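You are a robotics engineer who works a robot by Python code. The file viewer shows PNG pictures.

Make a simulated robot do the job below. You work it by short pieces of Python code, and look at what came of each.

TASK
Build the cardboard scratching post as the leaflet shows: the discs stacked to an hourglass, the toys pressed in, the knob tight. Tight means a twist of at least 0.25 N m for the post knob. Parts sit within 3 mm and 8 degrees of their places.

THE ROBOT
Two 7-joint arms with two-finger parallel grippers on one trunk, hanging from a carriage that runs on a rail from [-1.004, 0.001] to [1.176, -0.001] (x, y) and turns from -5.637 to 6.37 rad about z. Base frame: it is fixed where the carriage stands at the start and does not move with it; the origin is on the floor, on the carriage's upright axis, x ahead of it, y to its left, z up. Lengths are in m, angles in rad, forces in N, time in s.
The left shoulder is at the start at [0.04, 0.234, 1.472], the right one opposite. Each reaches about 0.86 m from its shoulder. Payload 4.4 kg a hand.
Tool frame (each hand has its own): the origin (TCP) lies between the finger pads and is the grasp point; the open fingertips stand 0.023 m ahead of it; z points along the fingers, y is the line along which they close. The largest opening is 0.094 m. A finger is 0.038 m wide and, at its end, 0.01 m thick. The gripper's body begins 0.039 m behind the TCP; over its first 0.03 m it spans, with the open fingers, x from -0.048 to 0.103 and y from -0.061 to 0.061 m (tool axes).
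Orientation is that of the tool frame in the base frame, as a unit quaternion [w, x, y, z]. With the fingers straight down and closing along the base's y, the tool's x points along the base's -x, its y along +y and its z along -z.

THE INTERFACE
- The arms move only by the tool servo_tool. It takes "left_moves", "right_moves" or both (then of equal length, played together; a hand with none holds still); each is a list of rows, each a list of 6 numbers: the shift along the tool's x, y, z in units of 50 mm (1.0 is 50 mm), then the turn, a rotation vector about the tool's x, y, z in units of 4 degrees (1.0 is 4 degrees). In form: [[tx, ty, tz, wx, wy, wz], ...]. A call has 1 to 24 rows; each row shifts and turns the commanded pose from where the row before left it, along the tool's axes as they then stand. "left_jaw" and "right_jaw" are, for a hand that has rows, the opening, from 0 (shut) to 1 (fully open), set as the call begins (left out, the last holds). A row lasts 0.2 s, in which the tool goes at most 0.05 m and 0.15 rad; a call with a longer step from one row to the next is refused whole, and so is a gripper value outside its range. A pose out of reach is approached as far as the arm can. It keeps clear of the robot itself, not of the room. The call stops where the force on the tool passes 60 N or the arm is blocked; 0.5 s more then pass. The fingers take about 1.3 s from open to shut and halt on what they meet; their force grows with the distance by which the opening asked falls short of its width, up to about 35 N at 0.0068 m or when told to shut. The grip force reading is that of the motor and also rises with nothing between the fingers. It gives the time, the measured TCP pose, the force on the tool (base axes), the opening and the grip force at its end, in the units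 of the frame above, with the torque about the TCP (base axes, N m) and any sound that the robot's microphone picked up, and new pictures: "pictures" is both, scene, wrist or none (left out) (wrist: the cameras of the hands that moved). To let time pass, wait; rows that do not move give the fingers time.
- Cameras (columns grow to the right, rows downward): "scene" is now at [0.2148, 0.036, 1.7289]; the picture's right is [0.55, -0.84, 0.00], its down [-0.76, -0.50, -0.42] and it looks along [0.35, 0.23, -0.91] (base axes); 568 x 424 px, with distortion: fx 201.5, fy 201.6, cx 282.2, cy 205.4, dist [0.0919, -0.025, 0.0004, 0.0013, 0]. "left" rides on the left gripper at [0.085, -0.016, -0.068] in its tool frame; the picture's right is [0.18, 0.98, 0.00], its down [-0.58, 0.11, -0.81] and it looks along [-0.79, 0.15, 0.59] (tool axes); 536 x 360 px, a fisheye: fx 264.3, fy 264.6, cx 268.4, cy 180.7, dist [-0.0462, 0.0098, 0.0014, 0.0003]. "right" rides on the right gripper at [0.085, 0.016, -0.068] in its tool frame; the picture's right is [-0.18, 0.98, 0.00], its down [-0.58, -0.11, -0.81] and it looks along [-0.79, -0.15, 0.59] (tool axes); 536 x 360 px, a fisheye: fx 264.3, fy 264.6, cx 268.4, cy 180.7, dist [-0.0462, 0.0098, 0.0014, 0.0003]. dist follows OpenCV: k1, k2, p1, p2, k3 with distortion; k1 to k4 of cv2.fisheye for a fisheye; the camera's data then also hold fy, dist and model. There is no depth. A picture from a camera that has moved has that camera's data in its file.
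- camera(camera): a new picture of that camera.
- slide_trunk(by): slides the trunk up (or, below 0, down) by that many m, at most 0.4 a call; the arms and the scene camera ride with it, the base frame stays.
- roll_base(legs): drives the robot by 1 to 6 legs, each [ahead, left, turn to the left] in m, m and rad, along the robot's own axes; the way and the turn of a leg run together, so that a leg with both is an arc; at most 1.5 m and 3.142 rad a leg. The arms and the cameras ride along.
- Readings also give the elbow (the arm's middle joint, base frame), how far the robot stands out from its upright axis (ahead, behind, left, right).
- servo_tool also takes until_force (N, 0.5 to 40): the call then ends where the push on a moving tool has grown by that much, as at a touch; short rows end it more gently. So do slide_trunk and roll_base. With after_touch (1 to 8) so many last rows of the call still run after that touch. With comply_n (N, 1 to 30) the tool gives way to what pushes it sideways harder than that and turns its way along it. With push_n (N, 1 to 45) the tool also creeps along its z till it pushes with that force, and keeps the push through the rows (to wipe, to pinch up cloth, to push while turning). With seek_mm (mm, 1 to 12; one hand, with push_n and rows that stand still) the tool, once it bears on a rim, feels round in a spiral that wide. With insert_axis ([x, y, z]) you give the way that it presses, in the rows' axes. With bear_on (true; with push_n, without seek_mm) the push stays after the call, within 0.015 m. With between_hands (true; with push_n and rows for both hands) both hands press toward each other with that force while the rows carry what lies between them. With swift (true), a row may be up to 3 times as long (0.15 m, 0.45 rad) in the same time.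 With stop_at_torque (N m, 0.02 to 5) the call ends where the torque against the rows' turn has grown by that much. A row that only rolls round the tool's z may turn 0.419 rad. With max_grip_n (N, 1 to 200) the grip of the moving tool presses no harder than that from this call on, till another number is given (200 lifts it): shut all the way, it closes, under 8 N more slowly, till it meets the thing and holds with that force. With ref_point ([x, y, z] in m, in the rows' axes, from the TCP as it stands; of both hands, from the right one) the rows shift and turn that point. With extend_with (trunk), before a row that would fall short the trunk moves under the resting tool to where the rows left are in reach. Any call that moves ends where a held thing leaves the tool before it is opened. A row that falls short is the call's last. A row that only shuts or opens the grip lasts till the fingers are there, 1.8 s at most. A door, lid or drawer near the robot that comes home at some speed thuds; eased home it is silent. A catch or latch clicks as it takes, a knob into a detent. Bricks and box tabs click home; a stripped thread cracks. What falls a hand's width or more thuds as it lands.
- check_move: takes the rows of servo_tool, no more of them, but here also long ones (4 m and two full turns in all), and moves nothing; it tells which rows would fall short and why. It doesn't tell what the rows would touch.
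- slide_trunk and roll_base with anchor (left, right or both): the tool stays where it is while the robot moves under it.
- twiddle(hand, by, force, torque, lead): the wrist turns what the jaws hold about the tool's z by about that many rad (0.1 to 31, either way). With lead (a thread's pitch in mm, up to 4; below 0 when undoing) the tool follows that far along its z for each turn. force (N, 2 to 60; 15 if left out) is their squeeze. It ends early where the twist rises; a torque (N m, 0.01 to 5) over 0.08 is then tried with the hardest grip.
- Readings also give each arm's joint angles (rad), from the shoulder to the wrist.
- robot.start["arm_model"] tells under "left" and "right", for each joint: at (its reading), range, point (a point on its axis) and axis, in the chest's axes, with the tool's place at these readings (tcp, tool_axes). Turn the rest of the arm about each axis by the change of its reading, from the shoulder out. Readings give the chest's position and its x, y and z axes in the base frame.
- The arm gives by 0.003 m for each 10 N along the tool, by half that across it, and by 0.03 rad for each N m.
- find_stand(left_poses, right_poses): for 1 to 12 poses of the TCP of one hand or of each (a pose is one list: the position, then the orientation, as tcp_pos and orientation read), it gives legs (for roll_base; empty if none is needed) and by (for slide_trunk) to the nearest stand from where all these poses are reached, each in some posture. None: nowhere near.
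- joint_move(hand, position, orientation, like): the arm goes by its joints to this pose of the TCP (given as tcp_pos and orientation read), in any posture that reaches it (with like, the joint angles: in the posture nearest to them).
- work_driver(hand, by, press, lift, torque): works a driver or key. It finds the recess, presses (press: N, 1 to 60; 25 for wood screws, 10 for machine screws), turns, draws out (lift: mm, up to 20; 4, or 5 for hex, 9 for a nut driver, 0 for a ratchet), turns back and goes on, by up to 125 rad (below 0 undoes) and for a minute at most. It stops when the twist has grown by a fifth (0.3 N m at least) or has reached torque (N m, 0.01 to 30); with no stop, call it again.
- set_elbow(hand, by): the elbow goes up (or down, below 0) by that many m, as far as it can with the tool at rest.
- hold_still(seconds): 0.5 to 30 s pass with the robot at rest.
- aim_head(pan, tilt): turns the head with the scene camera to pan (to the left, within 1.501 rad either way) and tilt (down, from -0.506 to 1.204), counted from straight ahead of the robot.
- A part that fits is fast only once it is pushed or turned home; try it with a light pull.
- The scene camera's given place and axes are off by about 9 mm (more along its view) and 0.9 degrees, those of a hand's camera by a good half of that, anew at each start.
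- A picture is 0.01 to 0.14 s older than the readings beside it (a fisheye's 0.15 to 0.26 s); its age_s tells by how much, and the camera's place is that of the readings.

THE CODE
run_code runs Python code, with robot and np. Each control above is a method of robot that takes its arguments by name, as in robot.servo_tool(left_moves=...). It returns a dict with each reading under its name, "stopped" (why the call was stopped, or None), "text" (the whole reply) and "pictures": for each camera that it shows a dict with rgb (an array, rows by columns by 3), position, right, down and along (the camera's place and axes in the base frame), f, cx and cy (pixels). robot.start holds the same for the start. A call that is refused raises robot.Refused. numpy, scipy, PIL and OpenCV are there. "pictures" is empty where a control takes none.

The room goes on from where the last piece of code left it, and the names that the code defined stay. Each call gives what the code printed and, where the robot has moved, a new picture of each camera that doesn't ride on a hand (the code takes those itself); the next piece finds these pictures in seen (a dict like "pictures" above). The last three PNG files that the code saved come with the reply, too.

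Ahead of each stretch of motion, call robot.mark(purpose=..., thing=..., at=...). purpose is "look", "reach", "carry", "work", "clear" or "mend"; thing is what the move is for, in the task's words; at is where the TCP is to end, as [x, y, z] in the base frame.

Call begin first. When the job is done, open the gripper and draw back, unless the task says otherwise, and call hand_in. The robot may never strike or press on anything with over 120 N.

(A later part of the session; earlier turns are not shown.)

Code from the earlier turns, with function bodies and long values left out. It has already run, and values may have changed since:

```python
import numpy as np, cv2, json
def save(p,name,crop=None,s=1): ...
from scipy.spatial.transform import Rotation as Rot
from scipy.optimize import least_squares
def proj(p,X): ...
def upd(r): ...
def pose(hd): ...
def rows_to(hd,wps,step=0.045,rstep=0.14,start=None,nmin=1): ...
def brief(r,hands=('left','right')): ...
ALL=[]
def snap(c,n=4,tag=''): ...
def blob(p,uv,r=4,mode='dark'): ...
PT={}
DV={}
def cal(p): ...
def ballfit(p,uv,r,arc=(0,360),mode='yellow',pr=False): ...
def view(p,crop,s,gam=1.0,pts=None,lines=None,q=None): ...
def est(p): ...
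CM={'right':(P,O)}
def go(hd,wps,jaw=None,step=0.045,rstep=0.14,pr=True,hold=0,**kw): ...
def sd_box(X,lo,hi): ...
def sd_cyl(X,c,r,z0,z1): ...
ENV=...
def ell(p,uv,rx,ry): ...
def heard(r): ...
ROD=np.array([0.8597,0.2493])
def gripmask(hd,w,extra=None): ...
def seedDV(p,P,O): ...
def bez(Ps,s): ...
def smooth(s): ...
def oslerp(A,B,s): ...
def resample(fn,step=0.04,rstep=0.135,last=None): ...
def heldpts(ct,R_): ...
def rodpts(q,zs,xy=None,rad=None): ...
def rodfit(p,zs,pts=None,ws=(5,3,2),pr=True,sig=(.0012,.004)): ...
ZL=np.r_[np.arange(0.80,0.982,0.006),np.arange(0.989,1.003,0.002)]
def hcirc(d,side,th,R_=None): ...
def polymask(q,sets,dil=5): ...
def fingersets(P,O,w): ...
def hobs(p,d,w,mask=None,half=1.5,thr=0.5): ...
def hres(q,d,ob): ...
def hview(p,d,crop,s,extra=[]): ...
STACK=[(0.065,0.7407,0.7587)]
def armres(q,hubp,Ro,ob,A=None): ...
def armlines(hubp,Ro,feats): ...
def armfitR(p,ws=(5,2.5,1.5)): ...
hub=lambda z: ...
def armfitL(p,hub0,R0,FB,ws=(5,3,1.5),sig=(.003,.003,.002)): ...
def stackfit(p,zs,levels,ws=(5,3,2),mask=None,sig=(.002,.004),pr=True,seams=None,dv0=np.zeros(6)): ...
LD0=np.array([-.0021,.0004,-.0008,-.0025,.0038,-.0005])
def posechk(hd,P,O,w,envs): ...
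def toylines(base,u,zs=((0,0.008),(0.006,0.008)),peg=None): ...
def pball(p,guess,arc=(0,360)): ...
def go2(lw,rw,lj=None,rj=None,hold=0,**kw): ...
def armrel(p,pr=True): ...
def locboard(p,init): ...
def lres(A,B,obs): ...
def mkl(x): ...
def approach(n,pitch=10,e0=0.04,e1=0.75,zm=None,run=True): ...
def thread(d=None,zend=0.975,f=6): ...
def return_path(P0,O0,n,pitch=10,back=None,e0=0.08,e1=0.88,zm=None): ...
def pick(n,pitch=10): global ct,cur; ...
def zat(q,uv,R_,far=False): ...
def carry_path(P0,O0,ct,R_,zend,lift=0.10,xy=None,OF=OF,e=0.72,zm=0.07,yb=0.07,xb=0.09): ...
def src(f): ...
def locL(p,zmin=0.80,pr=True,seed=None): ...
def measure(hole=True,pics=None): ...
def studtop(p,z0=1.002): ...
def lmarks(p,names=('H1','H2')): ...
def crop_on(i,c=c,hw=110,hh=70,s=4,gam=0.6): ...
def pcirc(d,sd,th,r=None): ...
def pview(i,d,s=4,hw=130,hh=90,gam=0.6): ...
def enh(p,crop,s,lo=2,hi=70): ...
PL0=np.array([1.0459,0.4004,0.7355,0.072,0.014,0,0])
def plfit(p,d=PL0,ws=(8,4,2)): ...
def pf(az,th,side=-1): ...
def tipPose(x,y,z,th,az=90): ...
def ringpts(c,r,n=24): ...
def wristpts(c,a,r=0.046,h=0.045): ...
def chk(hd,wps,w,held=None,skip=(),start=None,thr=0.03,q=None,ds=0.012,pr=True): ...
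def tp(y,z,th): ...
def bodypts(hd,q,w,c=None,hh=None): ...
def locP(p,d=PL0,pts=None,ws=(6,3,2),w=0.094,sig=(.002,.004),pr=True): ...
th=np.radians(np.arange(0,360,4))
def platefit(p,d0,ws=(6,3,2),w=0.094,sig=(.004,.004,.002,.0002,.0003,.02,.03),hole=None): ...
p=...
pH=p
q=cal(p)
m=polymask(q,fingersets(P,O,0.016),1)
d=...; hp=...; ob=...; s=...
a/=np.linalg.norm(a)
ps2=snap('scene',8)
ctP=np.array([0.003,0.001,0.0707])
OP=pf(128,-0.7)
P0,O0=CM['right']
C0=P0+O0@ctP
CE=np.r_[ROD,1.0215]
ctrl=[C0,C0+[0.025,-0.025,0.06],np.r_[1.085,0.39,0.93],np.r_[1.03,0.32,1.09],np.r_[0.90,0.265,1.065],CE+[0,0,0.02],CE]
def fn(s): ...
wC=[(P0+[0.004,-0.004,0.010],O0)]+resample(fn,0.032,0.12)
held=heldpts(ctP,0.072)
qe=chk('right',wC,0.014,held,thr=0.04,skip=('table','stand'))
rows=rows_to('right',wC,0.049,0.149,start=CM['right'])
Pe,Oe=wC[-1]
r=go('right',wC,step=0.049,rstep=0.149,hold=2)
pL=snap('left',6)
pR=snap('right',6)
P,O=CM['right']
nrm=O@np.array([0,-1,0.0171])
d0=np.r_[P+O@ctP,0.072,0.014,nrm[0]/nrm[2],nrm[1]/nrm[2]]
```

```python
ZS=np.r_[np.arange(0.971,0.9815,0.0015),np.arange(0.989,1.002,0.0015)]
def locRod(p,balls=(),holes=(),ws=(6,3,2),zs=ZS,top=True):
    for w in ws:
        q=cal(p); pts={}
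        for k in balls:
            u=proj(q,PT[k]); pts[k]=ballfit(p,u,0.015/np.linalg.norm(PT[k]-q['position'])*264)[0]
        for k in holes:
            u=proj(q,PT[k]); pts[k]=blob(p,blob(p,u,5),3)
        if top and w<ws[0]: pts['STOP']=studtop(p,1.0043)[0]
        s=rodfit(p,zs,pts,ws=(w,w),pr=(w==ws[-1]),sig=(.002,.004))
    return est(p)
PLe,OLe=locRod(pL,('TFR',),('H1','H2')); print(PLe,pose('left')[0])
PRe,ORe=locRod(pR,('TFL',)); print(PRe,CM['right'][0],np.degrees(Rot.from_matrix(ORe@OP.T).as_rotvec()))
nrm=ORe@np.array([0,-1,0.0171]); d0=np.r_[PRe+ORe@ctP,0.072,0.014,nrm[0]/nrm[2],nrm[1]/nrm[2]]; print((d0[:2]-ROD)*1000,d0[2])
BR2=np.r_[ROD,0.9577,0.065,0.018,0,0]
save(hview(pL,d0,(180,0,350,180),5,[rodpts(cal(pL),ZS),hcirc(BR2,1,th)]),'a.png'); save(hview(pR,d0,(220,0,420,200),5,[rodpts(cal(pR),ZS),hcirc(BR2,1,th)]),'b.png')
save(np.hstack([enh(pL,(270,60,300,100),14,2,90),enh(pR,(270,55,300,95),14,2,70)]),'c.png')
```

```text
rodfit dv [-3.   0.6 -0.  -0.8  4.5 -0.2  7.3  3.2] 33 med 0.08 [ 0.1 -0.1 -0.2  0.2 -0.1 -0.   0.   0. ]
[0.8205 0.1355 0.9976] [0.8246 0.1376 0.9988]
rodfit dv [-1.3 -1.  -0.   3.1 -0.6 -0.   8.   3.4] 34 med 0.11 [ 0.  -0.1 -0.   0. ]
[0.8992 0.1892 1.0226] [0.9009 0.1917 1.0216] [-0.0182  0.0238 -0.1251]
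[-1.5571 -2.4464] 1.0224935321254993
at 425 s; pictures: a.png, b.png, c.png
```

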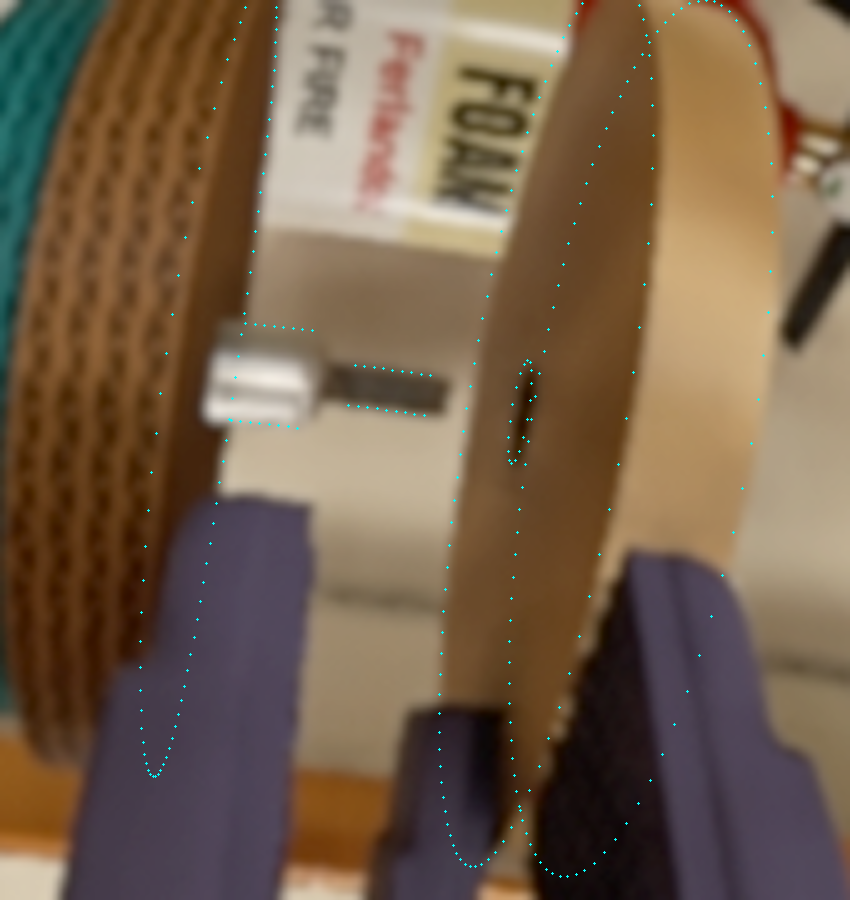

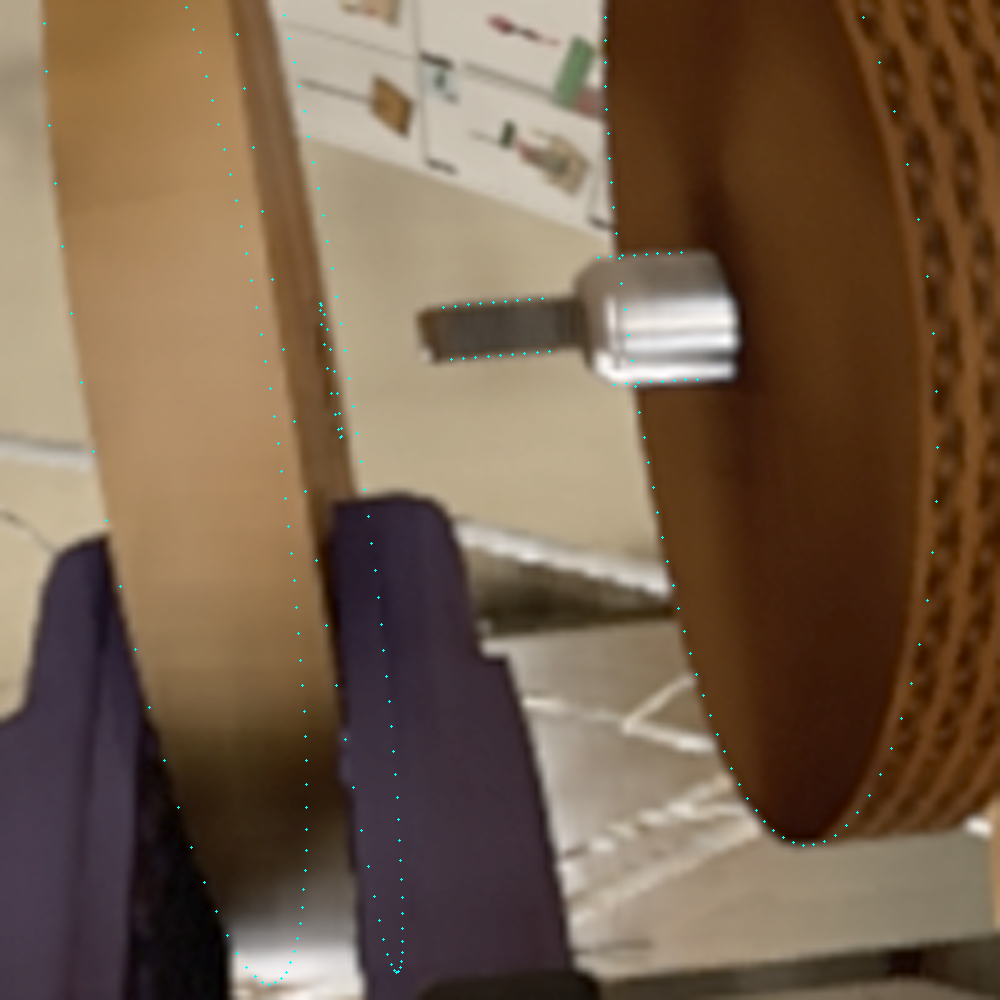

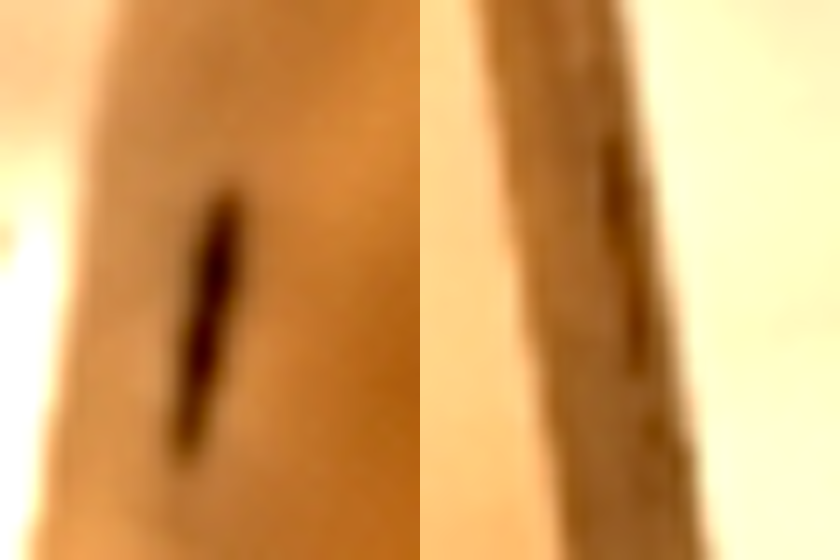

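```python
qL,qR=cal(pL),cal(pR)
mL=polymask(qL,fingersets(PLe,OLe,0.0244)+fingersets(PRe,ORe,0.018),1); mR=polymask(qR,fingersets(PRe,ORe,0.0136),0)
hpL=np.array([284.3,82.9]); d=d0.copy()
for ww in (3,2,1.5):
    oL=hobs(pL,d,ww,mL); oR=hobs(pR,d,ww,mR)
    s=least_squares(lambda x:np.r_[hres(qL,x,oL)/0.6,hres(qR,x,oR)/0.6,(x-d0)/np.array([.002,.002,.002,.0003,.0003,.02,.02]),np.tile((proj(qL,hcirc(x,-1,0,1e-9)[0])-hpL)/0.3,4)],d,loss='soft_l1',f_scale=0.7,x_scale=0.001); d=s.x
    print(np.round((d[:2]-ROD)*1000,2),np.round(d[2:5],4),np.round(np.degrees(d[5:]),2),len(oL),len(oR),np.median(np.abs(s.fun[:len(oL)]*.6)),np.median(np.abs(s.fun[len(oL):len(oL)+len(oR)]*.6)),s.fun[-2:]*.3)
print('ct',ORe.T@(d[:3]-PRe), 'hole in R',proj(qR,hcirc(d,-1,0,1e-9)[0]),[ (round(o[0],1)) for o in oR if abs(o[0])<0.9][:3], len([o for o in oL if abs(o[0])<0.9]))
save(hview(pL,d,(240,0,350,180),5),'a.png'); save(hview(pR,d,(220,0,320,220),4.5),'b.png'); dT=d
```

```text
[-1.43 -3.66] [1.0231 0.0721 0.0139] [ 0.21 -0.3 ] 107 28 0.13923494739456788 0.1592681642752099 [ 0.022  -0.0069]
[-1.61 -4.17] [1.023  0.0729 0.0138] [ 0.14 -0.51] 108 38 0.21416260181412447 0.17089341801064786 [-0.0597  0.1818]
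[-1.55 -4.22] [1.023  0.0729 0.0138] [ 0.14 -0.5 ] 104 36 0.21655710741550313 0.14164647511425402 [-0.0604  0.2809]
ct [0.0019 0.0005 0.0693] hole in R [285.1477  76.2115] [np.float64(0.1), np.float64(0.1), np.float64(0.2)] 10
at 425 s; pictures: a.png, b.png
```

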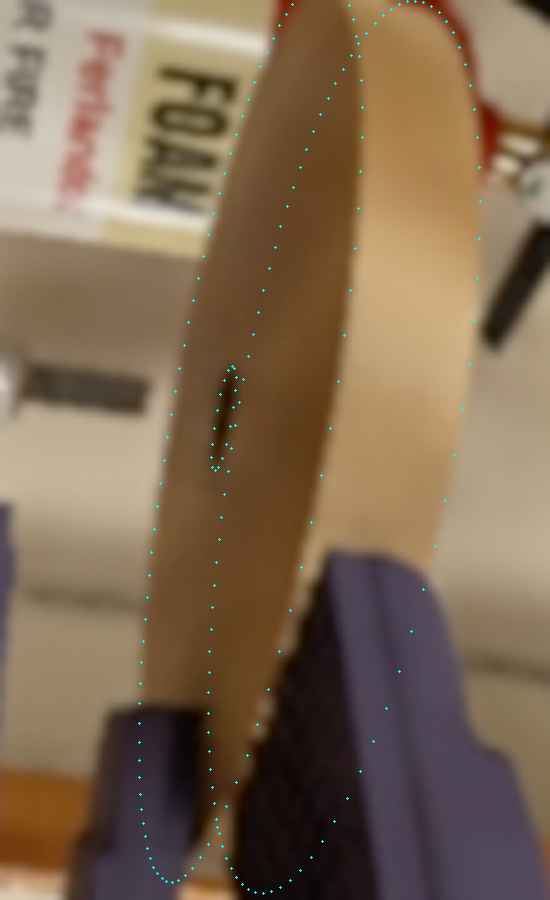

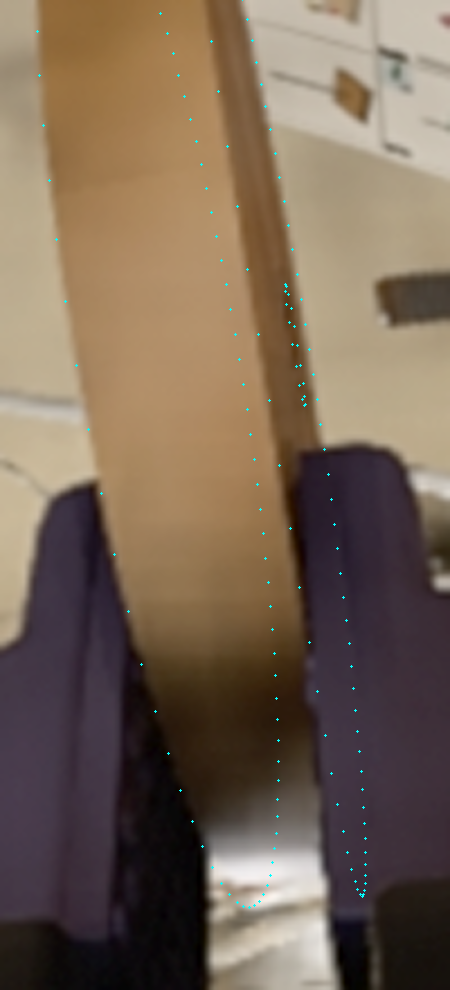

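```python
for i in (15,16,25,57,55):
    pp=ALL[i]; qq=cal(pp); dd=PL0.copy(); m=gripmask('right',0.05)
    for ww in (3,2):
        ob=hobs(pp,dd,ww,m); s=least_squares(lambda x:np.r_[hres(qq,x,ob)/0.5,(x-PL0)/np.array([.002,.002,.0003,.003,.0003,.003,.003])],dd,loss='soft_l1',x_scale=0.001); dd=s.x
    print(i,np.round(dd[:5],4),len(ob))
print(np.round(pH['rgb'][186:204,272:280].astype(float).mean(1)).astype(int).T); print(np.round(pR['rgb'][186:204,272:280].astype(float).mean(1)).astype(int).T)
save(np.hstack([enh(pH,(255,165,295,215),11,2,95),enh(pR,(255,165,295,215),11,2,95)]),'a.png')
save(np.hstack([enh(pH,(272,52,298,98),14,2,80),enh(pR,(272,52,298,98),14,2,60)]),'b.png')
```

```text
15 [1.046  0.4002 0.7355 0.0728 0.0141] 90
16 [1.0455 0.4009 0.7355 0.0736 0.014 ] 63
25 [1.0461 0.4004 0.7355 0.0732 0.014 ] 82
57 [1.045  0.3992 0.7354 0.0715 0.014 ] 150
55 [1.0452 0.3988 0.7353 0.0715 0.0139] 169
[[12 14 17 21 25 32 38 45 53 64 70 70 71 72 72 73 73 72]
 [ 5  6  8 10 12 17 22 27 33 41 43 39 39 39 40 40 40 40]
 [ 2  2  3  3  3  5  8  9 13 19 19 14 12 12 11 11 12 12]]
[[ 97 108 122 143 173 200 219 231 236 231 196 149 168 194 197 170 116  98]
 [ 93 104 117 138 168 195 215 227 231 223 182 130 148 179 186 160 108  89]
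 [ 90 102 115 136 167 196 216 227 230 219 173 115 131 164 173 147  94  74]]
at 425 s; pictures: a.png, b.png
```

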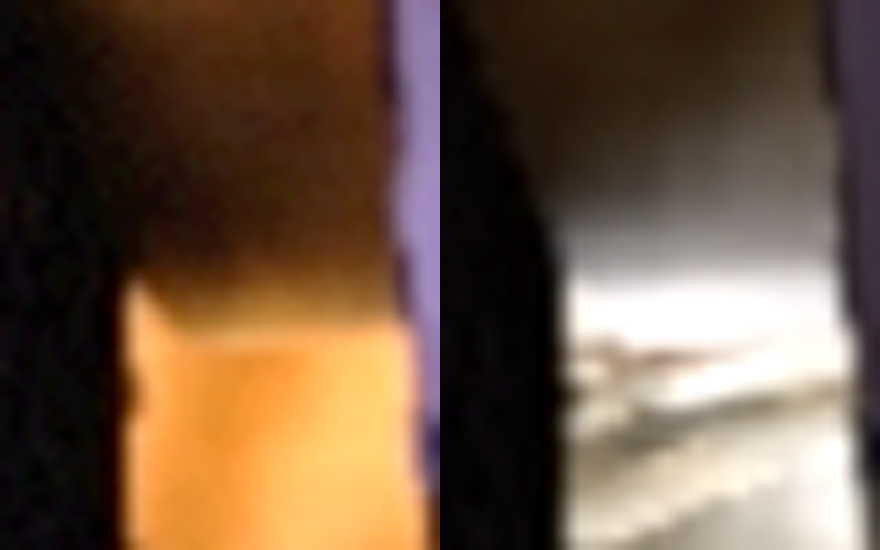

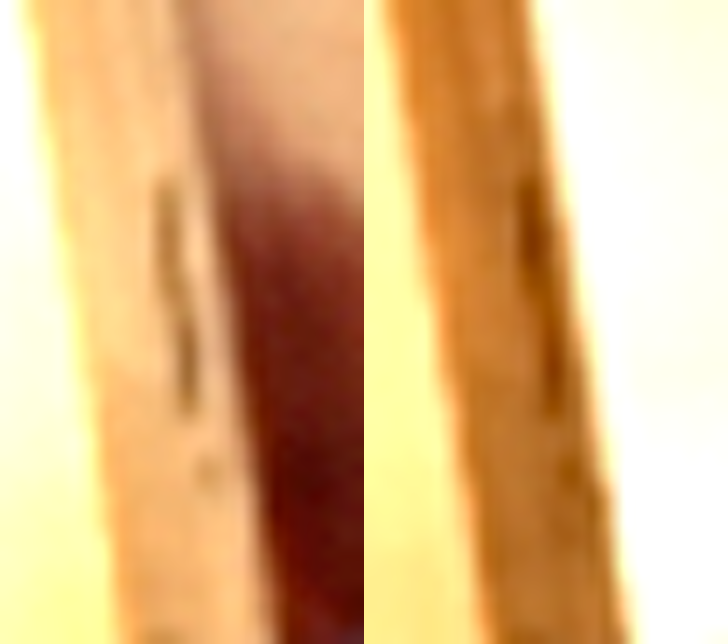

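```python
def tang(q,x,sg=1):
    t=np.radians(np.arange(0,360,0.5)); uv=proj(q,hcirc(x,0,t)); return uv[:,1].max()
for R_ in (0.072,0.0725,0.073):
    d=dT.copy(); d[3]=R_; dd0=d0.copy(); dd0[3]=R_
    for ww in (2,1.5):
        oL=hobs(pL,d,ww,mL); oR=[o for o in hobs(pR,d,ww,mR) if abs(o[0])>0.9]
        s=least_squares(lambda x:np.r_[hres(qL,x,oL)/1.0,hres(qR,x,oR)/1.0,(x-dd0)/np.array([.002,.002,.002,.00003,.0003,.02,.02]),[(tang(qR,x)-194.7)/0.4]*5,np.tile((proj(qL,hcirc(x,-1,0,1e-9)[0])-hpL)/0.3,5)],d,loss='soft_l1',f_scale=0.7,x_scale=0.001); d=s.x
    print(R_,np.round((d[:2]-ROD)*1000,2),np.round(d[2:5],4),np.round(np.degrees(d[5:]),2),'cost %.1f'%s.cost,s.fun[-3]*.4,s.fun[-2:]*.3,'hole R',proj(qR,hcirc(d,-1,0,1e-9)[0]),'ct',ORe.T@(d[:3]-PRe))
    if R_==0.072: dT2=d
```

```text
0.072 [-0.27 -2.08] [1.0235 0.072  0.0139] [ 0.53 -0.38] cost 8.9 -0.11513997930262576 [ 0.0366 -0.0864] hole R [283.8461  72.4354] ct [0.0042 0.     0.0702]
0.0725 [ 0.14 -1.56] [1.0235 0.0725 0.0138] [ 0.59 -0.48] cost 9.9 -0.12821162299303523 [-0.0006 -0.0962] hole R [283.5515  71.4287] ct [0.0049 0.     0.0704]
0.073 [ 0.56 -1.04] [1.0235 0.073  0.0137] [ 0.65 -0.56] cost 15.5 -0.11954115452262691 [-0.0407 -0.0897] hole R [283.256   70.4252] ct [ 0.0055 -0.      0.0705]
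at 425 s; pictures: none, as the robot has not moved
```

```python
CM['right']=(PRe,ORe); sh=np.array([0.00075,0.00265,0]); P1,O1=CM['right']
robot.mark(purpose='carry',thing='top plate',at=list(map(float,P1+sh+[0,0,-0.037])))
r=go('right',[(P1+sh+[0,0,-0.009],O1,0.005),(P1+sh+[0,0,-0.037],O1,0.005)],until_force=5,comply_n=1.5); print(heard(r))
pL2=snap('left',6); pR2=snap('right',6); seedDV(pR2,*CM['right']); DV[pL2['id']]=DV[pL['id']].copy()
d=dT2.copy(); d[:2]=ROD; d[2]+=CM['right'][0][2]-P1[2]; print(d[2])
save(hview(pL2,d,(160,0,340,200),5,[hcirc(BR2,1,th)]),'a.png'); save(hview(pR2,d,(220,0,400,220),4.5,[hcirc(BR2,1,th)]),'b.png')
```

```text
t 427.1 stopped None
right [0.9026, 0.1914, 0.9864] [0.673, -0.664, -0.227, 0.232] F [-0.5, 0.8, -1.0] M [-0.04, -0.05, 0.0] w 0.0136 29.0 q [0.023, 0.464, -1.527, 1.934, -1.632, -0.859, 0.143] elb [1.3185, 0.044, 1.0478]
  est [0.8991 0.1916 0.9851]
[]
0.985953734699998
at 427 s; pictures: scene, a.png, b.png
```

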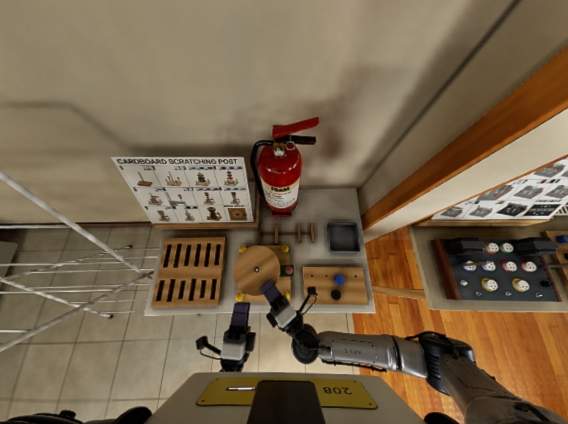

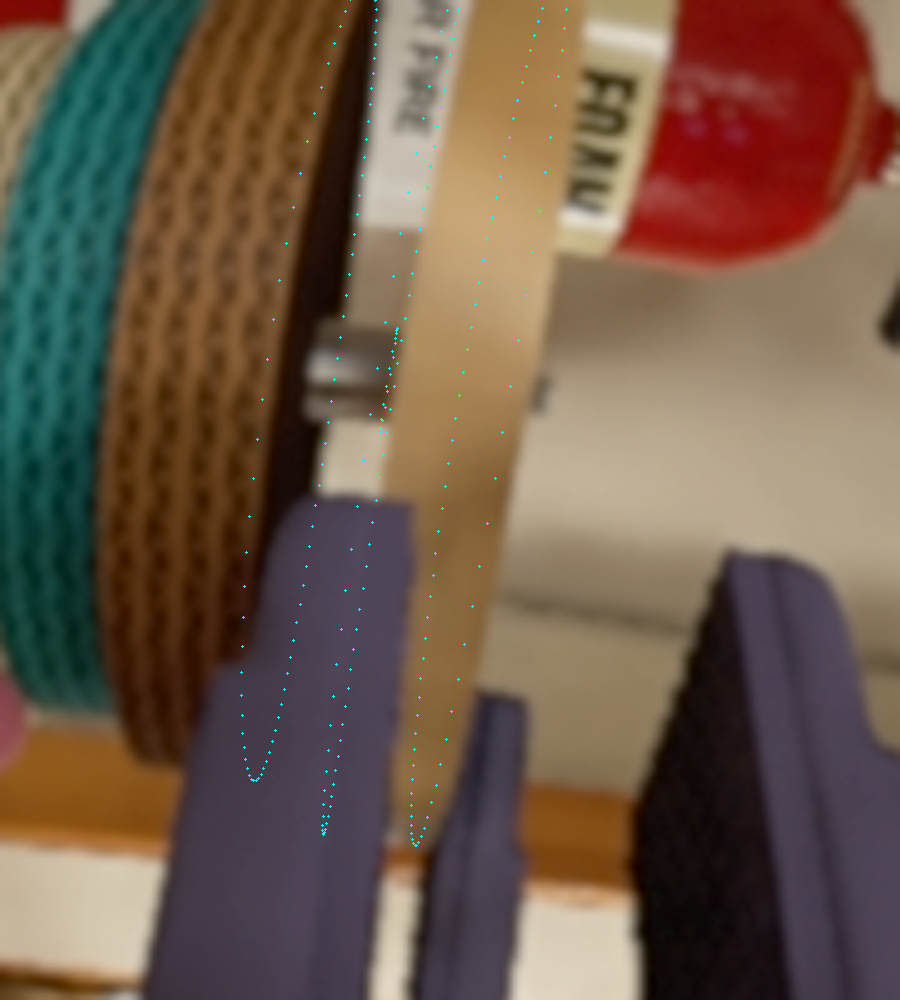

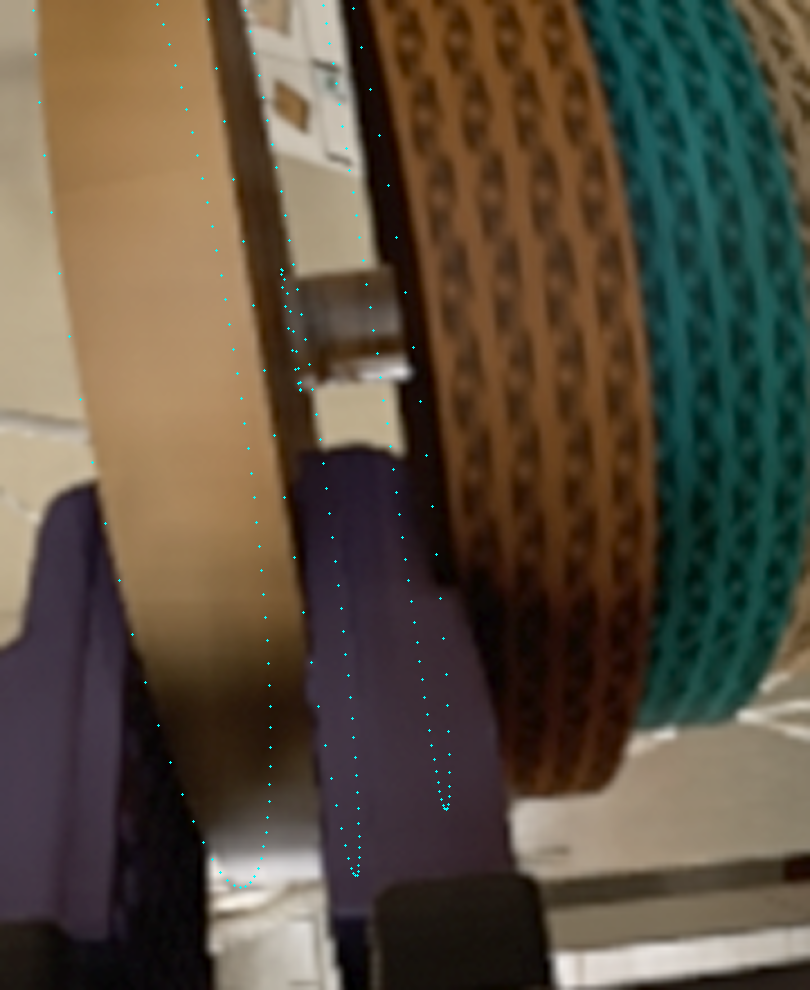

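```python
P,O=CM['right']; hz=O[:,2].copy(); hz[2]=0; hz/=np.linalg.norm(hz); Pb=P-hz*0.040
robot.mark(purpose='clear',thing='top plate',at=list(map(float,Pb)))
rows=[[0.]*6]+rows_to('right',[(Pb,O)],0.010,start=CM['right'])+[[0.]*6]
r=upd(robot.servo_tool(right_moves=rows,right_jaw=0.0182/0.094)); brief(r,('right',)); print(heard(r)); CM['right']=(Pb,O)
pL2=snap('left',6); pR2=snap('right',6); seedDV(pR2,*CM['right']); DV[pL2['id']]=DV[pL['id']].copy()
TP=np.r_[ROD,0.9737,0.072,0.014,0,0]
save(hview(pL2,TP,(160,0,340,200),5,[rodpts(cal(pL2),ZS)]),'a.png'); save(hview(pR2,TP,(220,0,420,220),4.5,[rodpts(cal(pR2),ZS)]),'b.png')
```

```text
t 428.9 stopped None
right [0.9252, 0.1592, 0.9867] [0.672, -0.666, -0.228, 0.231] F [0.7, -0.3, -0.4] M [0.01, 0.04, -0.01] w 0.0186 0.1 q [-0.023, 0.531, -1.562, 1.97, -1.709, -0.899, 0.178] elb [1.3449, 0.0278, 1.0586]
[]
at 429 s; pictures: scene, a.png, b.png
```

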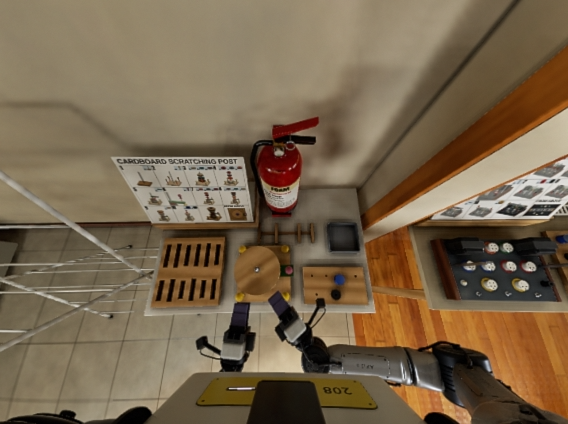

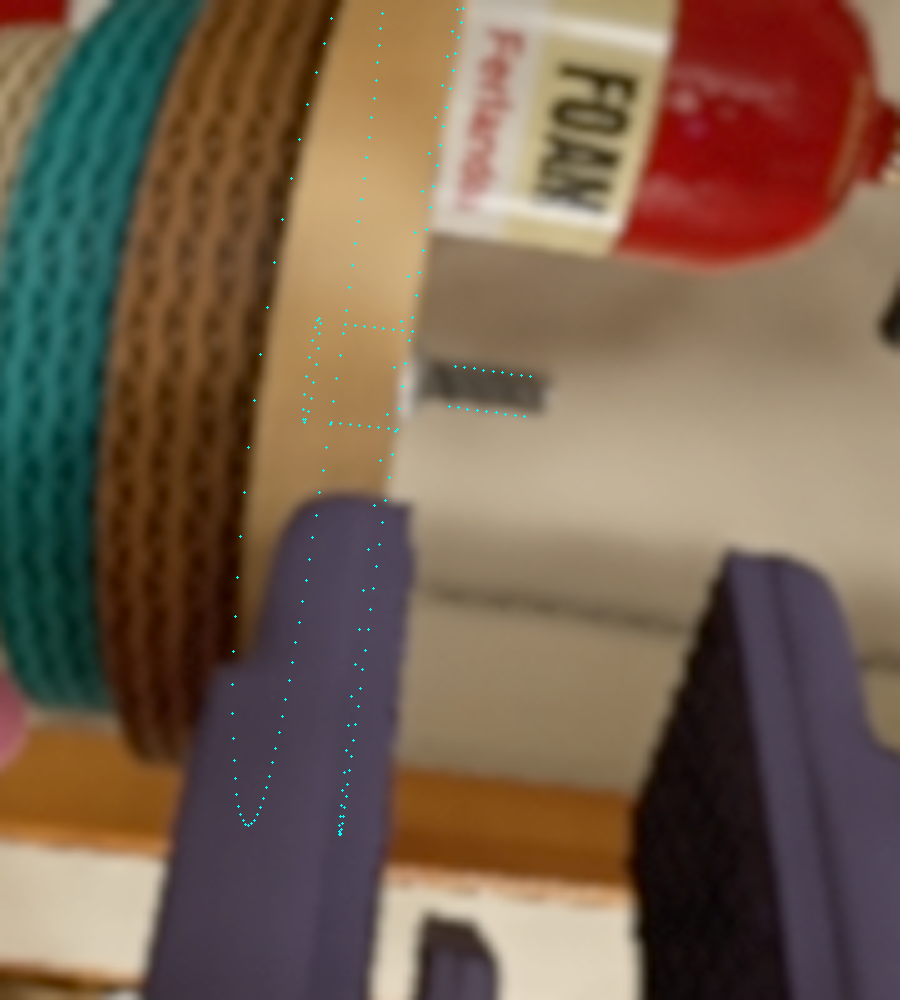

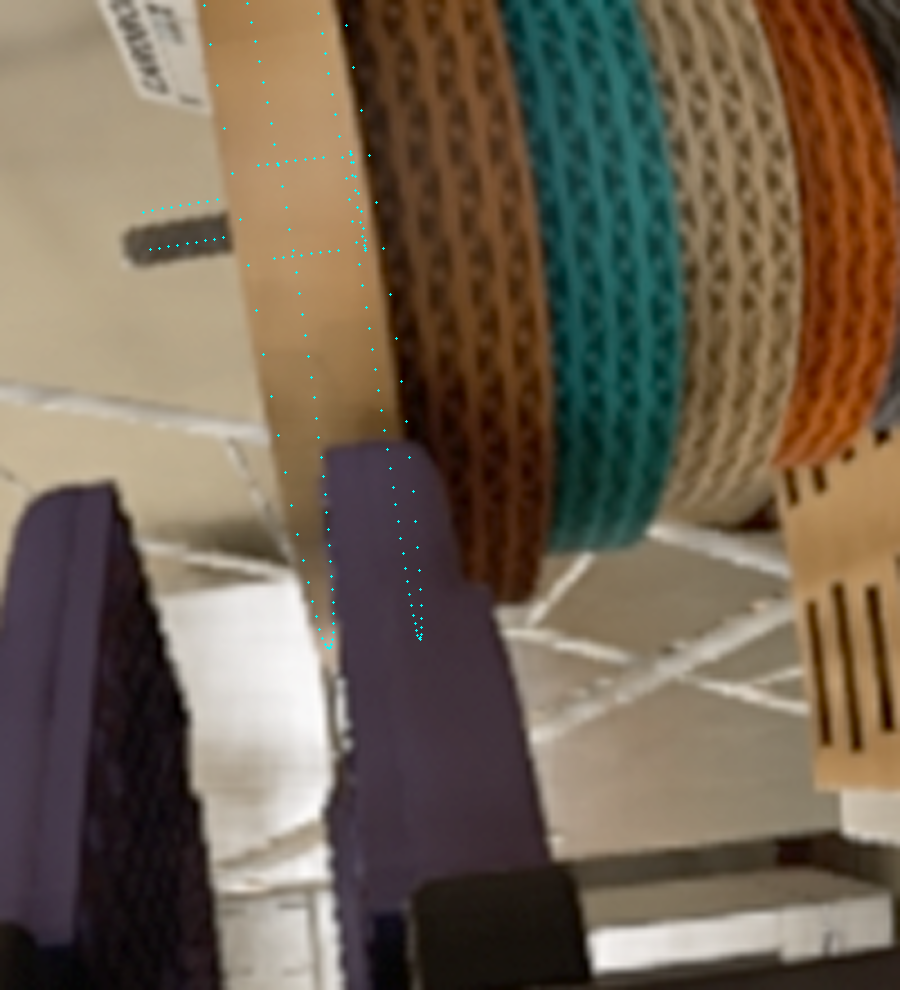

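```python
STACK.append((0.072,0.9667,0.9810)); ENV['rod']=lambda X:np.minimum(sd_cyl(X,ROD,0.008,0.74,0.986),sd_cyl(X,ROD,0.004,0.74,1.0045))
for nm in ('W','KN'):
    c2=PT[nm]; print(nm)
    for i,p in enumerate(ALL):
        try:
            q=cal(p); u=proj(q,c2); dd=c2-q['position']
            if p['cam']!='scene' and dd@q['along']>0 and 20<u[0]<516 and 10<u[1]<215 and np.linalg.norm(dd)<0.30: print(i,p['cam'],np.round(u),np.round(q['position'],3),'%.3f'%np.linalg.norm(dd),i in DV)
        except Exception as e: pass
save(view(ALL[145],(0,0,536,360),2,0.6),'a.png'); save(view(ALL[146],(0,0,536,360),2,0.6),'b.png')
ps2=snap('scene',10); save(view(ps2,(296,258,372,312),13,0.7),'c.png')
```

```text
W
48 right [ 85. 107.] [0.994 0.197 0.89 ] 0.215 True
49 right [ 59. 110.] [0.981 0.194 0.871] 0.213 True
50 right [ 63. 107.] [0.989 0.194 0.874] 0.208 True
51 right [ 60. 105.] [0.997 0.197 0.864] 0.197 False
52 right [ 59. 107.] [0.996 0.197 0.864] 0.197 True
53 right [ 55. 107.] [0.993 0.197 0.862] 0.198 True
54 right [ 55. 108.] [0.993 0.197 0.862] 0.198 True
63 right [515.  99.] [1.3   0.287 0.912] 0.255 True
KN
48 right [ 72. 181.] [0.994 0.197 0.89 ] 0.226 True
49 right [ 47. 186.] [0.981 0.194 0.871] 0.227 True
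50 right [ 51. 185.] [0.989 0.194 0.874] 0.221 True
51 right [ 48. 188.] [0.997 0.197 0.864] 0.209 False
52 right [ 46. 189.] [0.996 0.197 0.864] 0.210 True
53 right [ 43. 190.] [0.993 0.197 0.862] 0.211 True
54 right [ 43. 190.] [0.993 0.197 0.862] 0.211 True
63 right [476. 128.] [1.3   0.287 0.912] 0.217 True
65 right [500. 162.] [1.311 0.278 0.882] 0.201 False
66 right [501. 169.] [1.311 0.276 0.879] 0.198 True
74 right [ 34. 131.] [0.951 0.034 0.807] 0.293 True
76 right [ 36. 137.] [0.952 0.034 0.799] 0.290 True
77 right [ 34. 154.] [0.954 0.038 0.783] 0.285 False
78 right [ 34. 154.] [0.953 0.038 0.783] 0.285 False
at 429 s; pictures: a.png, b.png, c.png
```

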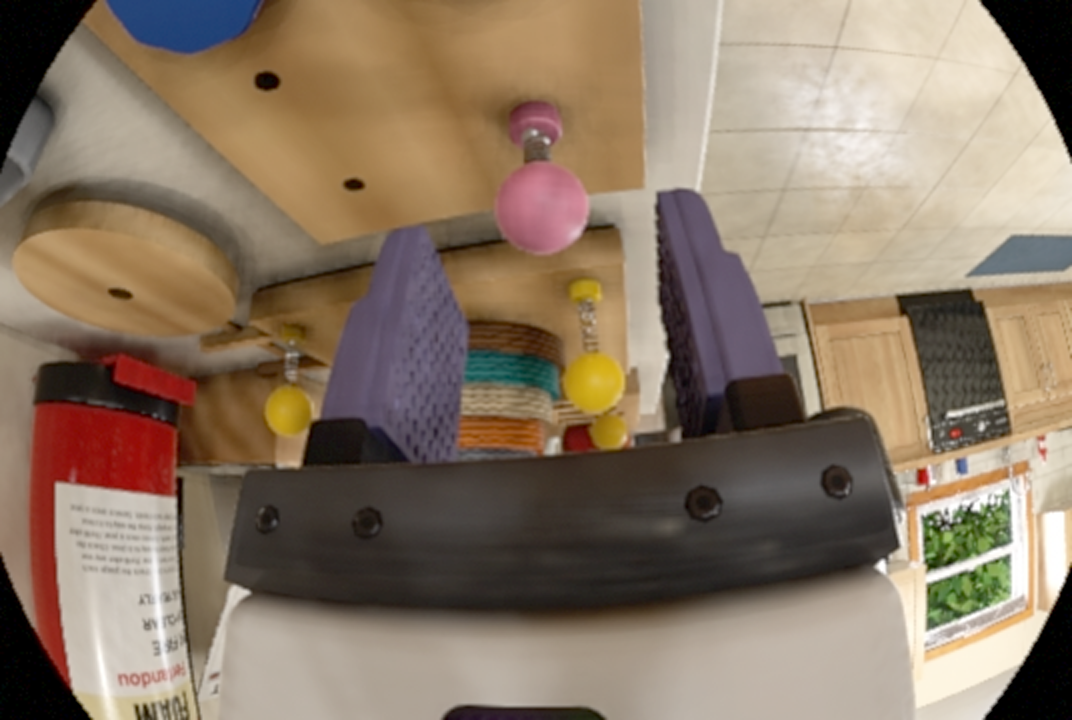

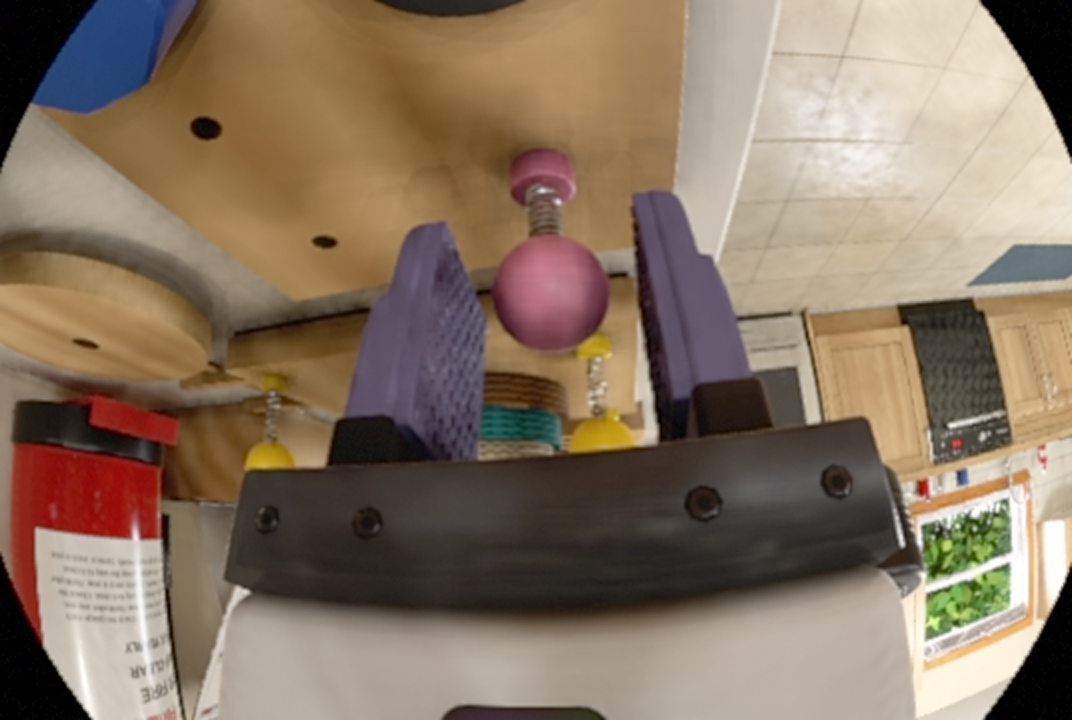

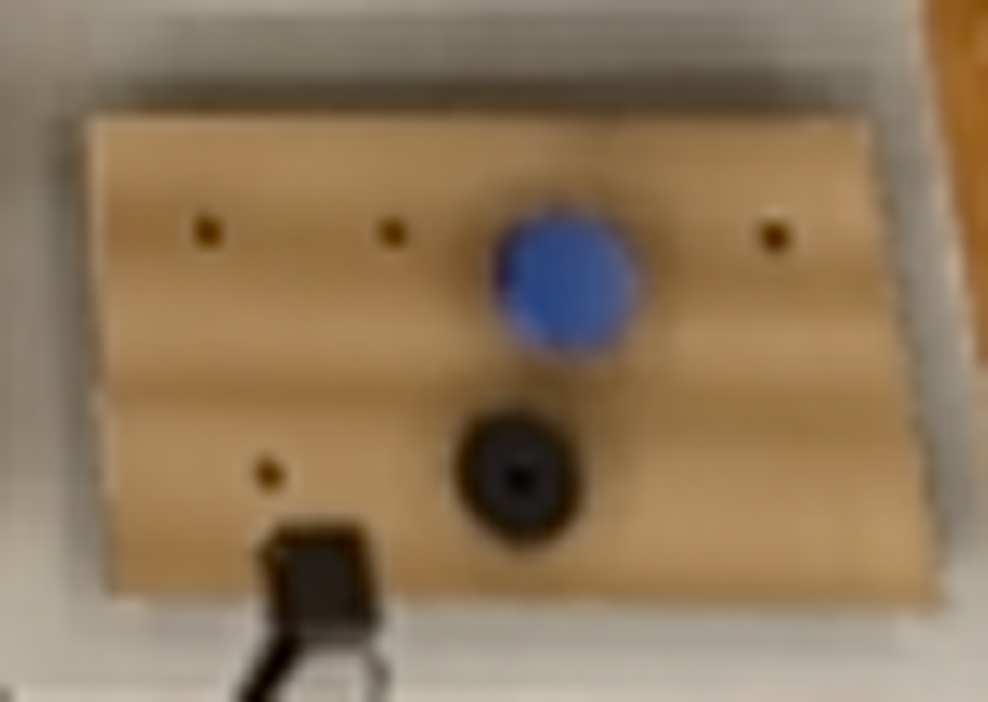

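```python
def cc(i,X,h=45,s=6,gam=0.5,lines=None):
    p=ALL[i] if isinstance(i,int) else i; u=proj(cal(p),X); x0=int(np.clip(u[0]-h,0,536-2*h)); y0=int(np.clip(u[1]-h,0,360-2*h)); return view(p,(x0,y0,x0+2*h,y0+2*h),s,gam,lines=lines)
save(np.vstack([np.hstack([cc(48,PT['W']),cc(53,PT['W'])]),np.hstack([cc(63,PT['W']),cc(63,PT['KN'])])]),'a.png')
save(np.vstack([np.hstack([cc(48,PT['KN']),cc(53,PT['KN'])]),np.hstack([cc(66,PT['KN']),cc(76,PT['KN'])])]),'b.png')
print(ALL[4]['rgb'].shape)
big=[i for i,p in enumerate(ALL) if p['cam']!='scene']
save(view(ALL[14],(170,185,262,228),12,0.9),'c.png')
```

```text
(424, 568, 3)
at 429 s; pictures: a.png, b.png, c.png
```

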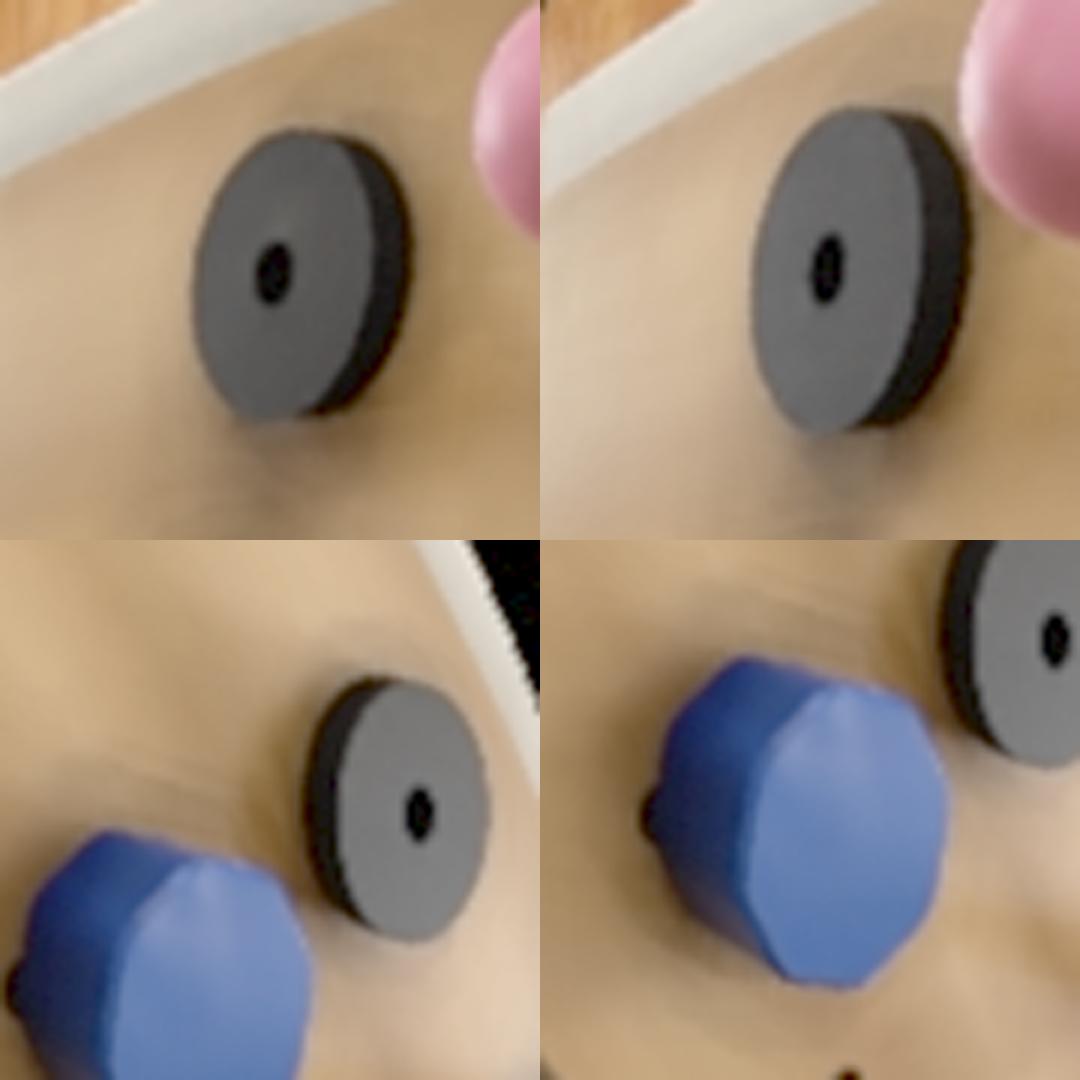

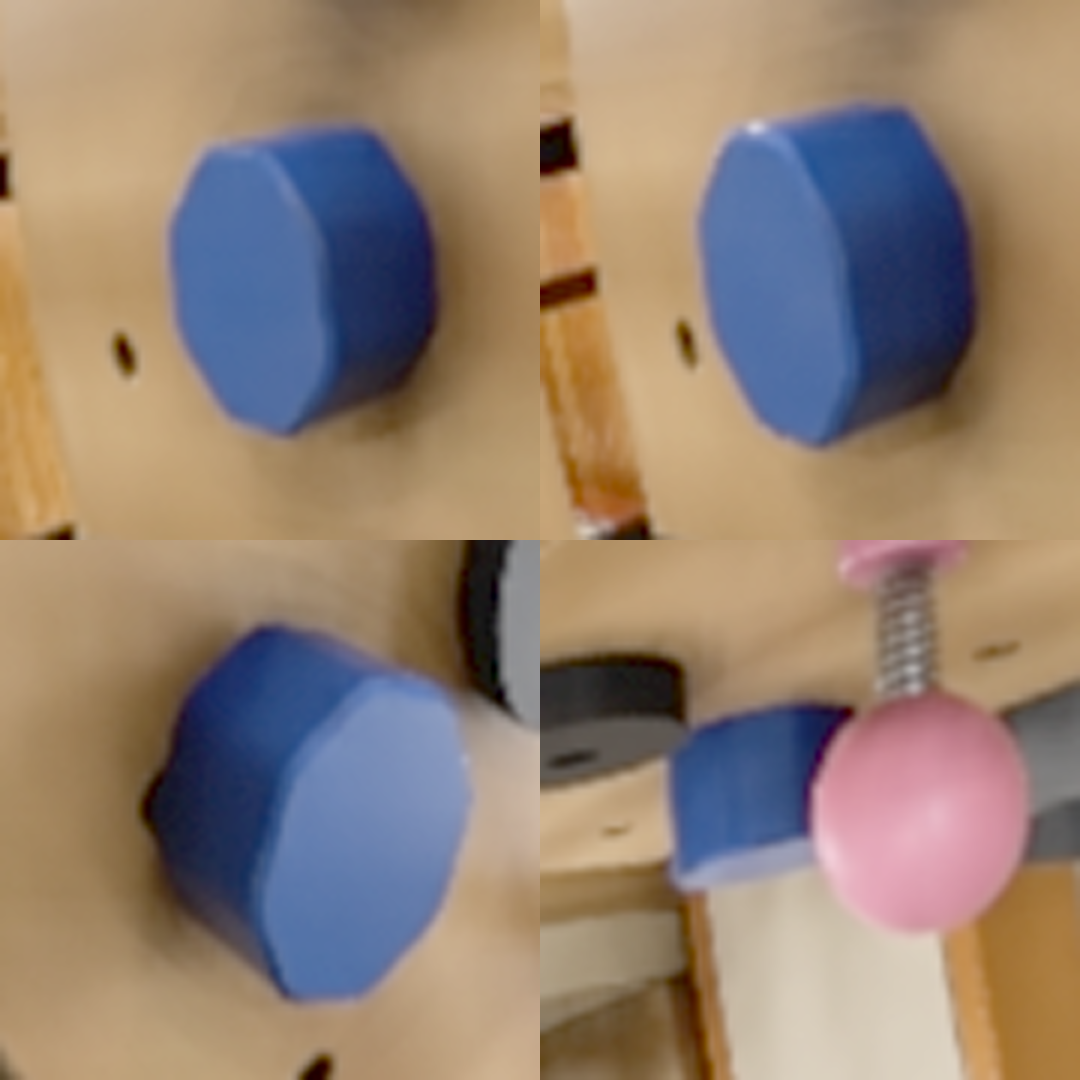

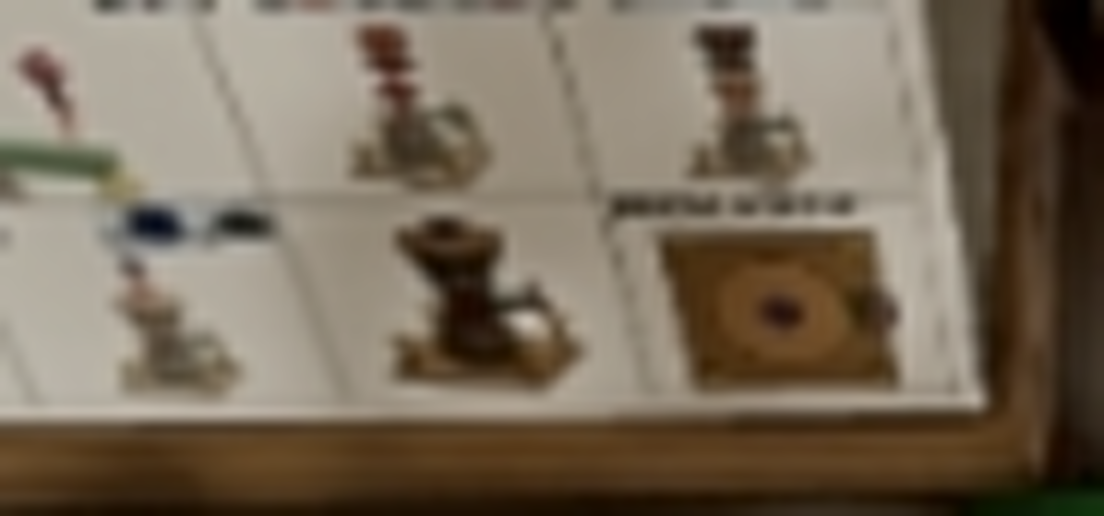

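```python
def multifit(ids,d0,sig,ws=(3,2,1.5),hole=None):
    d=d0.copy()
    for ww in ws:
        obs=[hobs(ALL[i],d,ww,None,thr=1.0) for i in ids]
        s=least_squares(lambda x:np.concatenate([hres(cal(ALL[i]),x,o)/0.5 for i,o in zip(ids,obs)]+[(x-d0)/np.array(sig),[(x[2]-x[4]/2-0.737)/0.0001]]),d,loss='soft_l1',f_scale=0.7,x_scale=0.001); d=s.x
    print(np.round(d[:5],4),[len(o) for o in obs],'med %.2f'%np.median(np.abs(s.fun*.5))); return d
WS=multifit([48,52,53,63],np.array([1.1504,0.1635,0.7415,0.018,0.009,0,0]),[.002,.002,.002,.002,.002,.001,.001])
KB=multifit([48,52,53,63,66],np.array([1.1714,0.219,0.748,0.0185,0.022,0,0]),[.003,.003,.003,.002,.004,.001,.001],ws=(6,4,2,2))
t2=np.radians(np.arange(0,360,10))
L=lambda d,r=None:[hcirc(d,1,t2),hcirc(d,-1,t2)]+([hcirc(d,1,t2[::3],r)] if r else [])
save(np.vstack([np.hstack([cc(53,PT['W'],lines=L(WS,0.004)),cc(63,PT['W'],lines=L(WS,0.004))]),np.hstack([cc(53,PT['KN'],lines=L(KB)),cc(66,PT['KN'],lines=L(KB))])]),'a.png')
```

```text
[1.1497 0.1632 0.7412 0.019  0.0086] [172, 208, 203, 209] med 0.27
[1.1697 0.2195 0.747  0.0193 0.0212] [195, 207, 205, 203, 199] med 0.45
at 429 s; pictures: a.png
```

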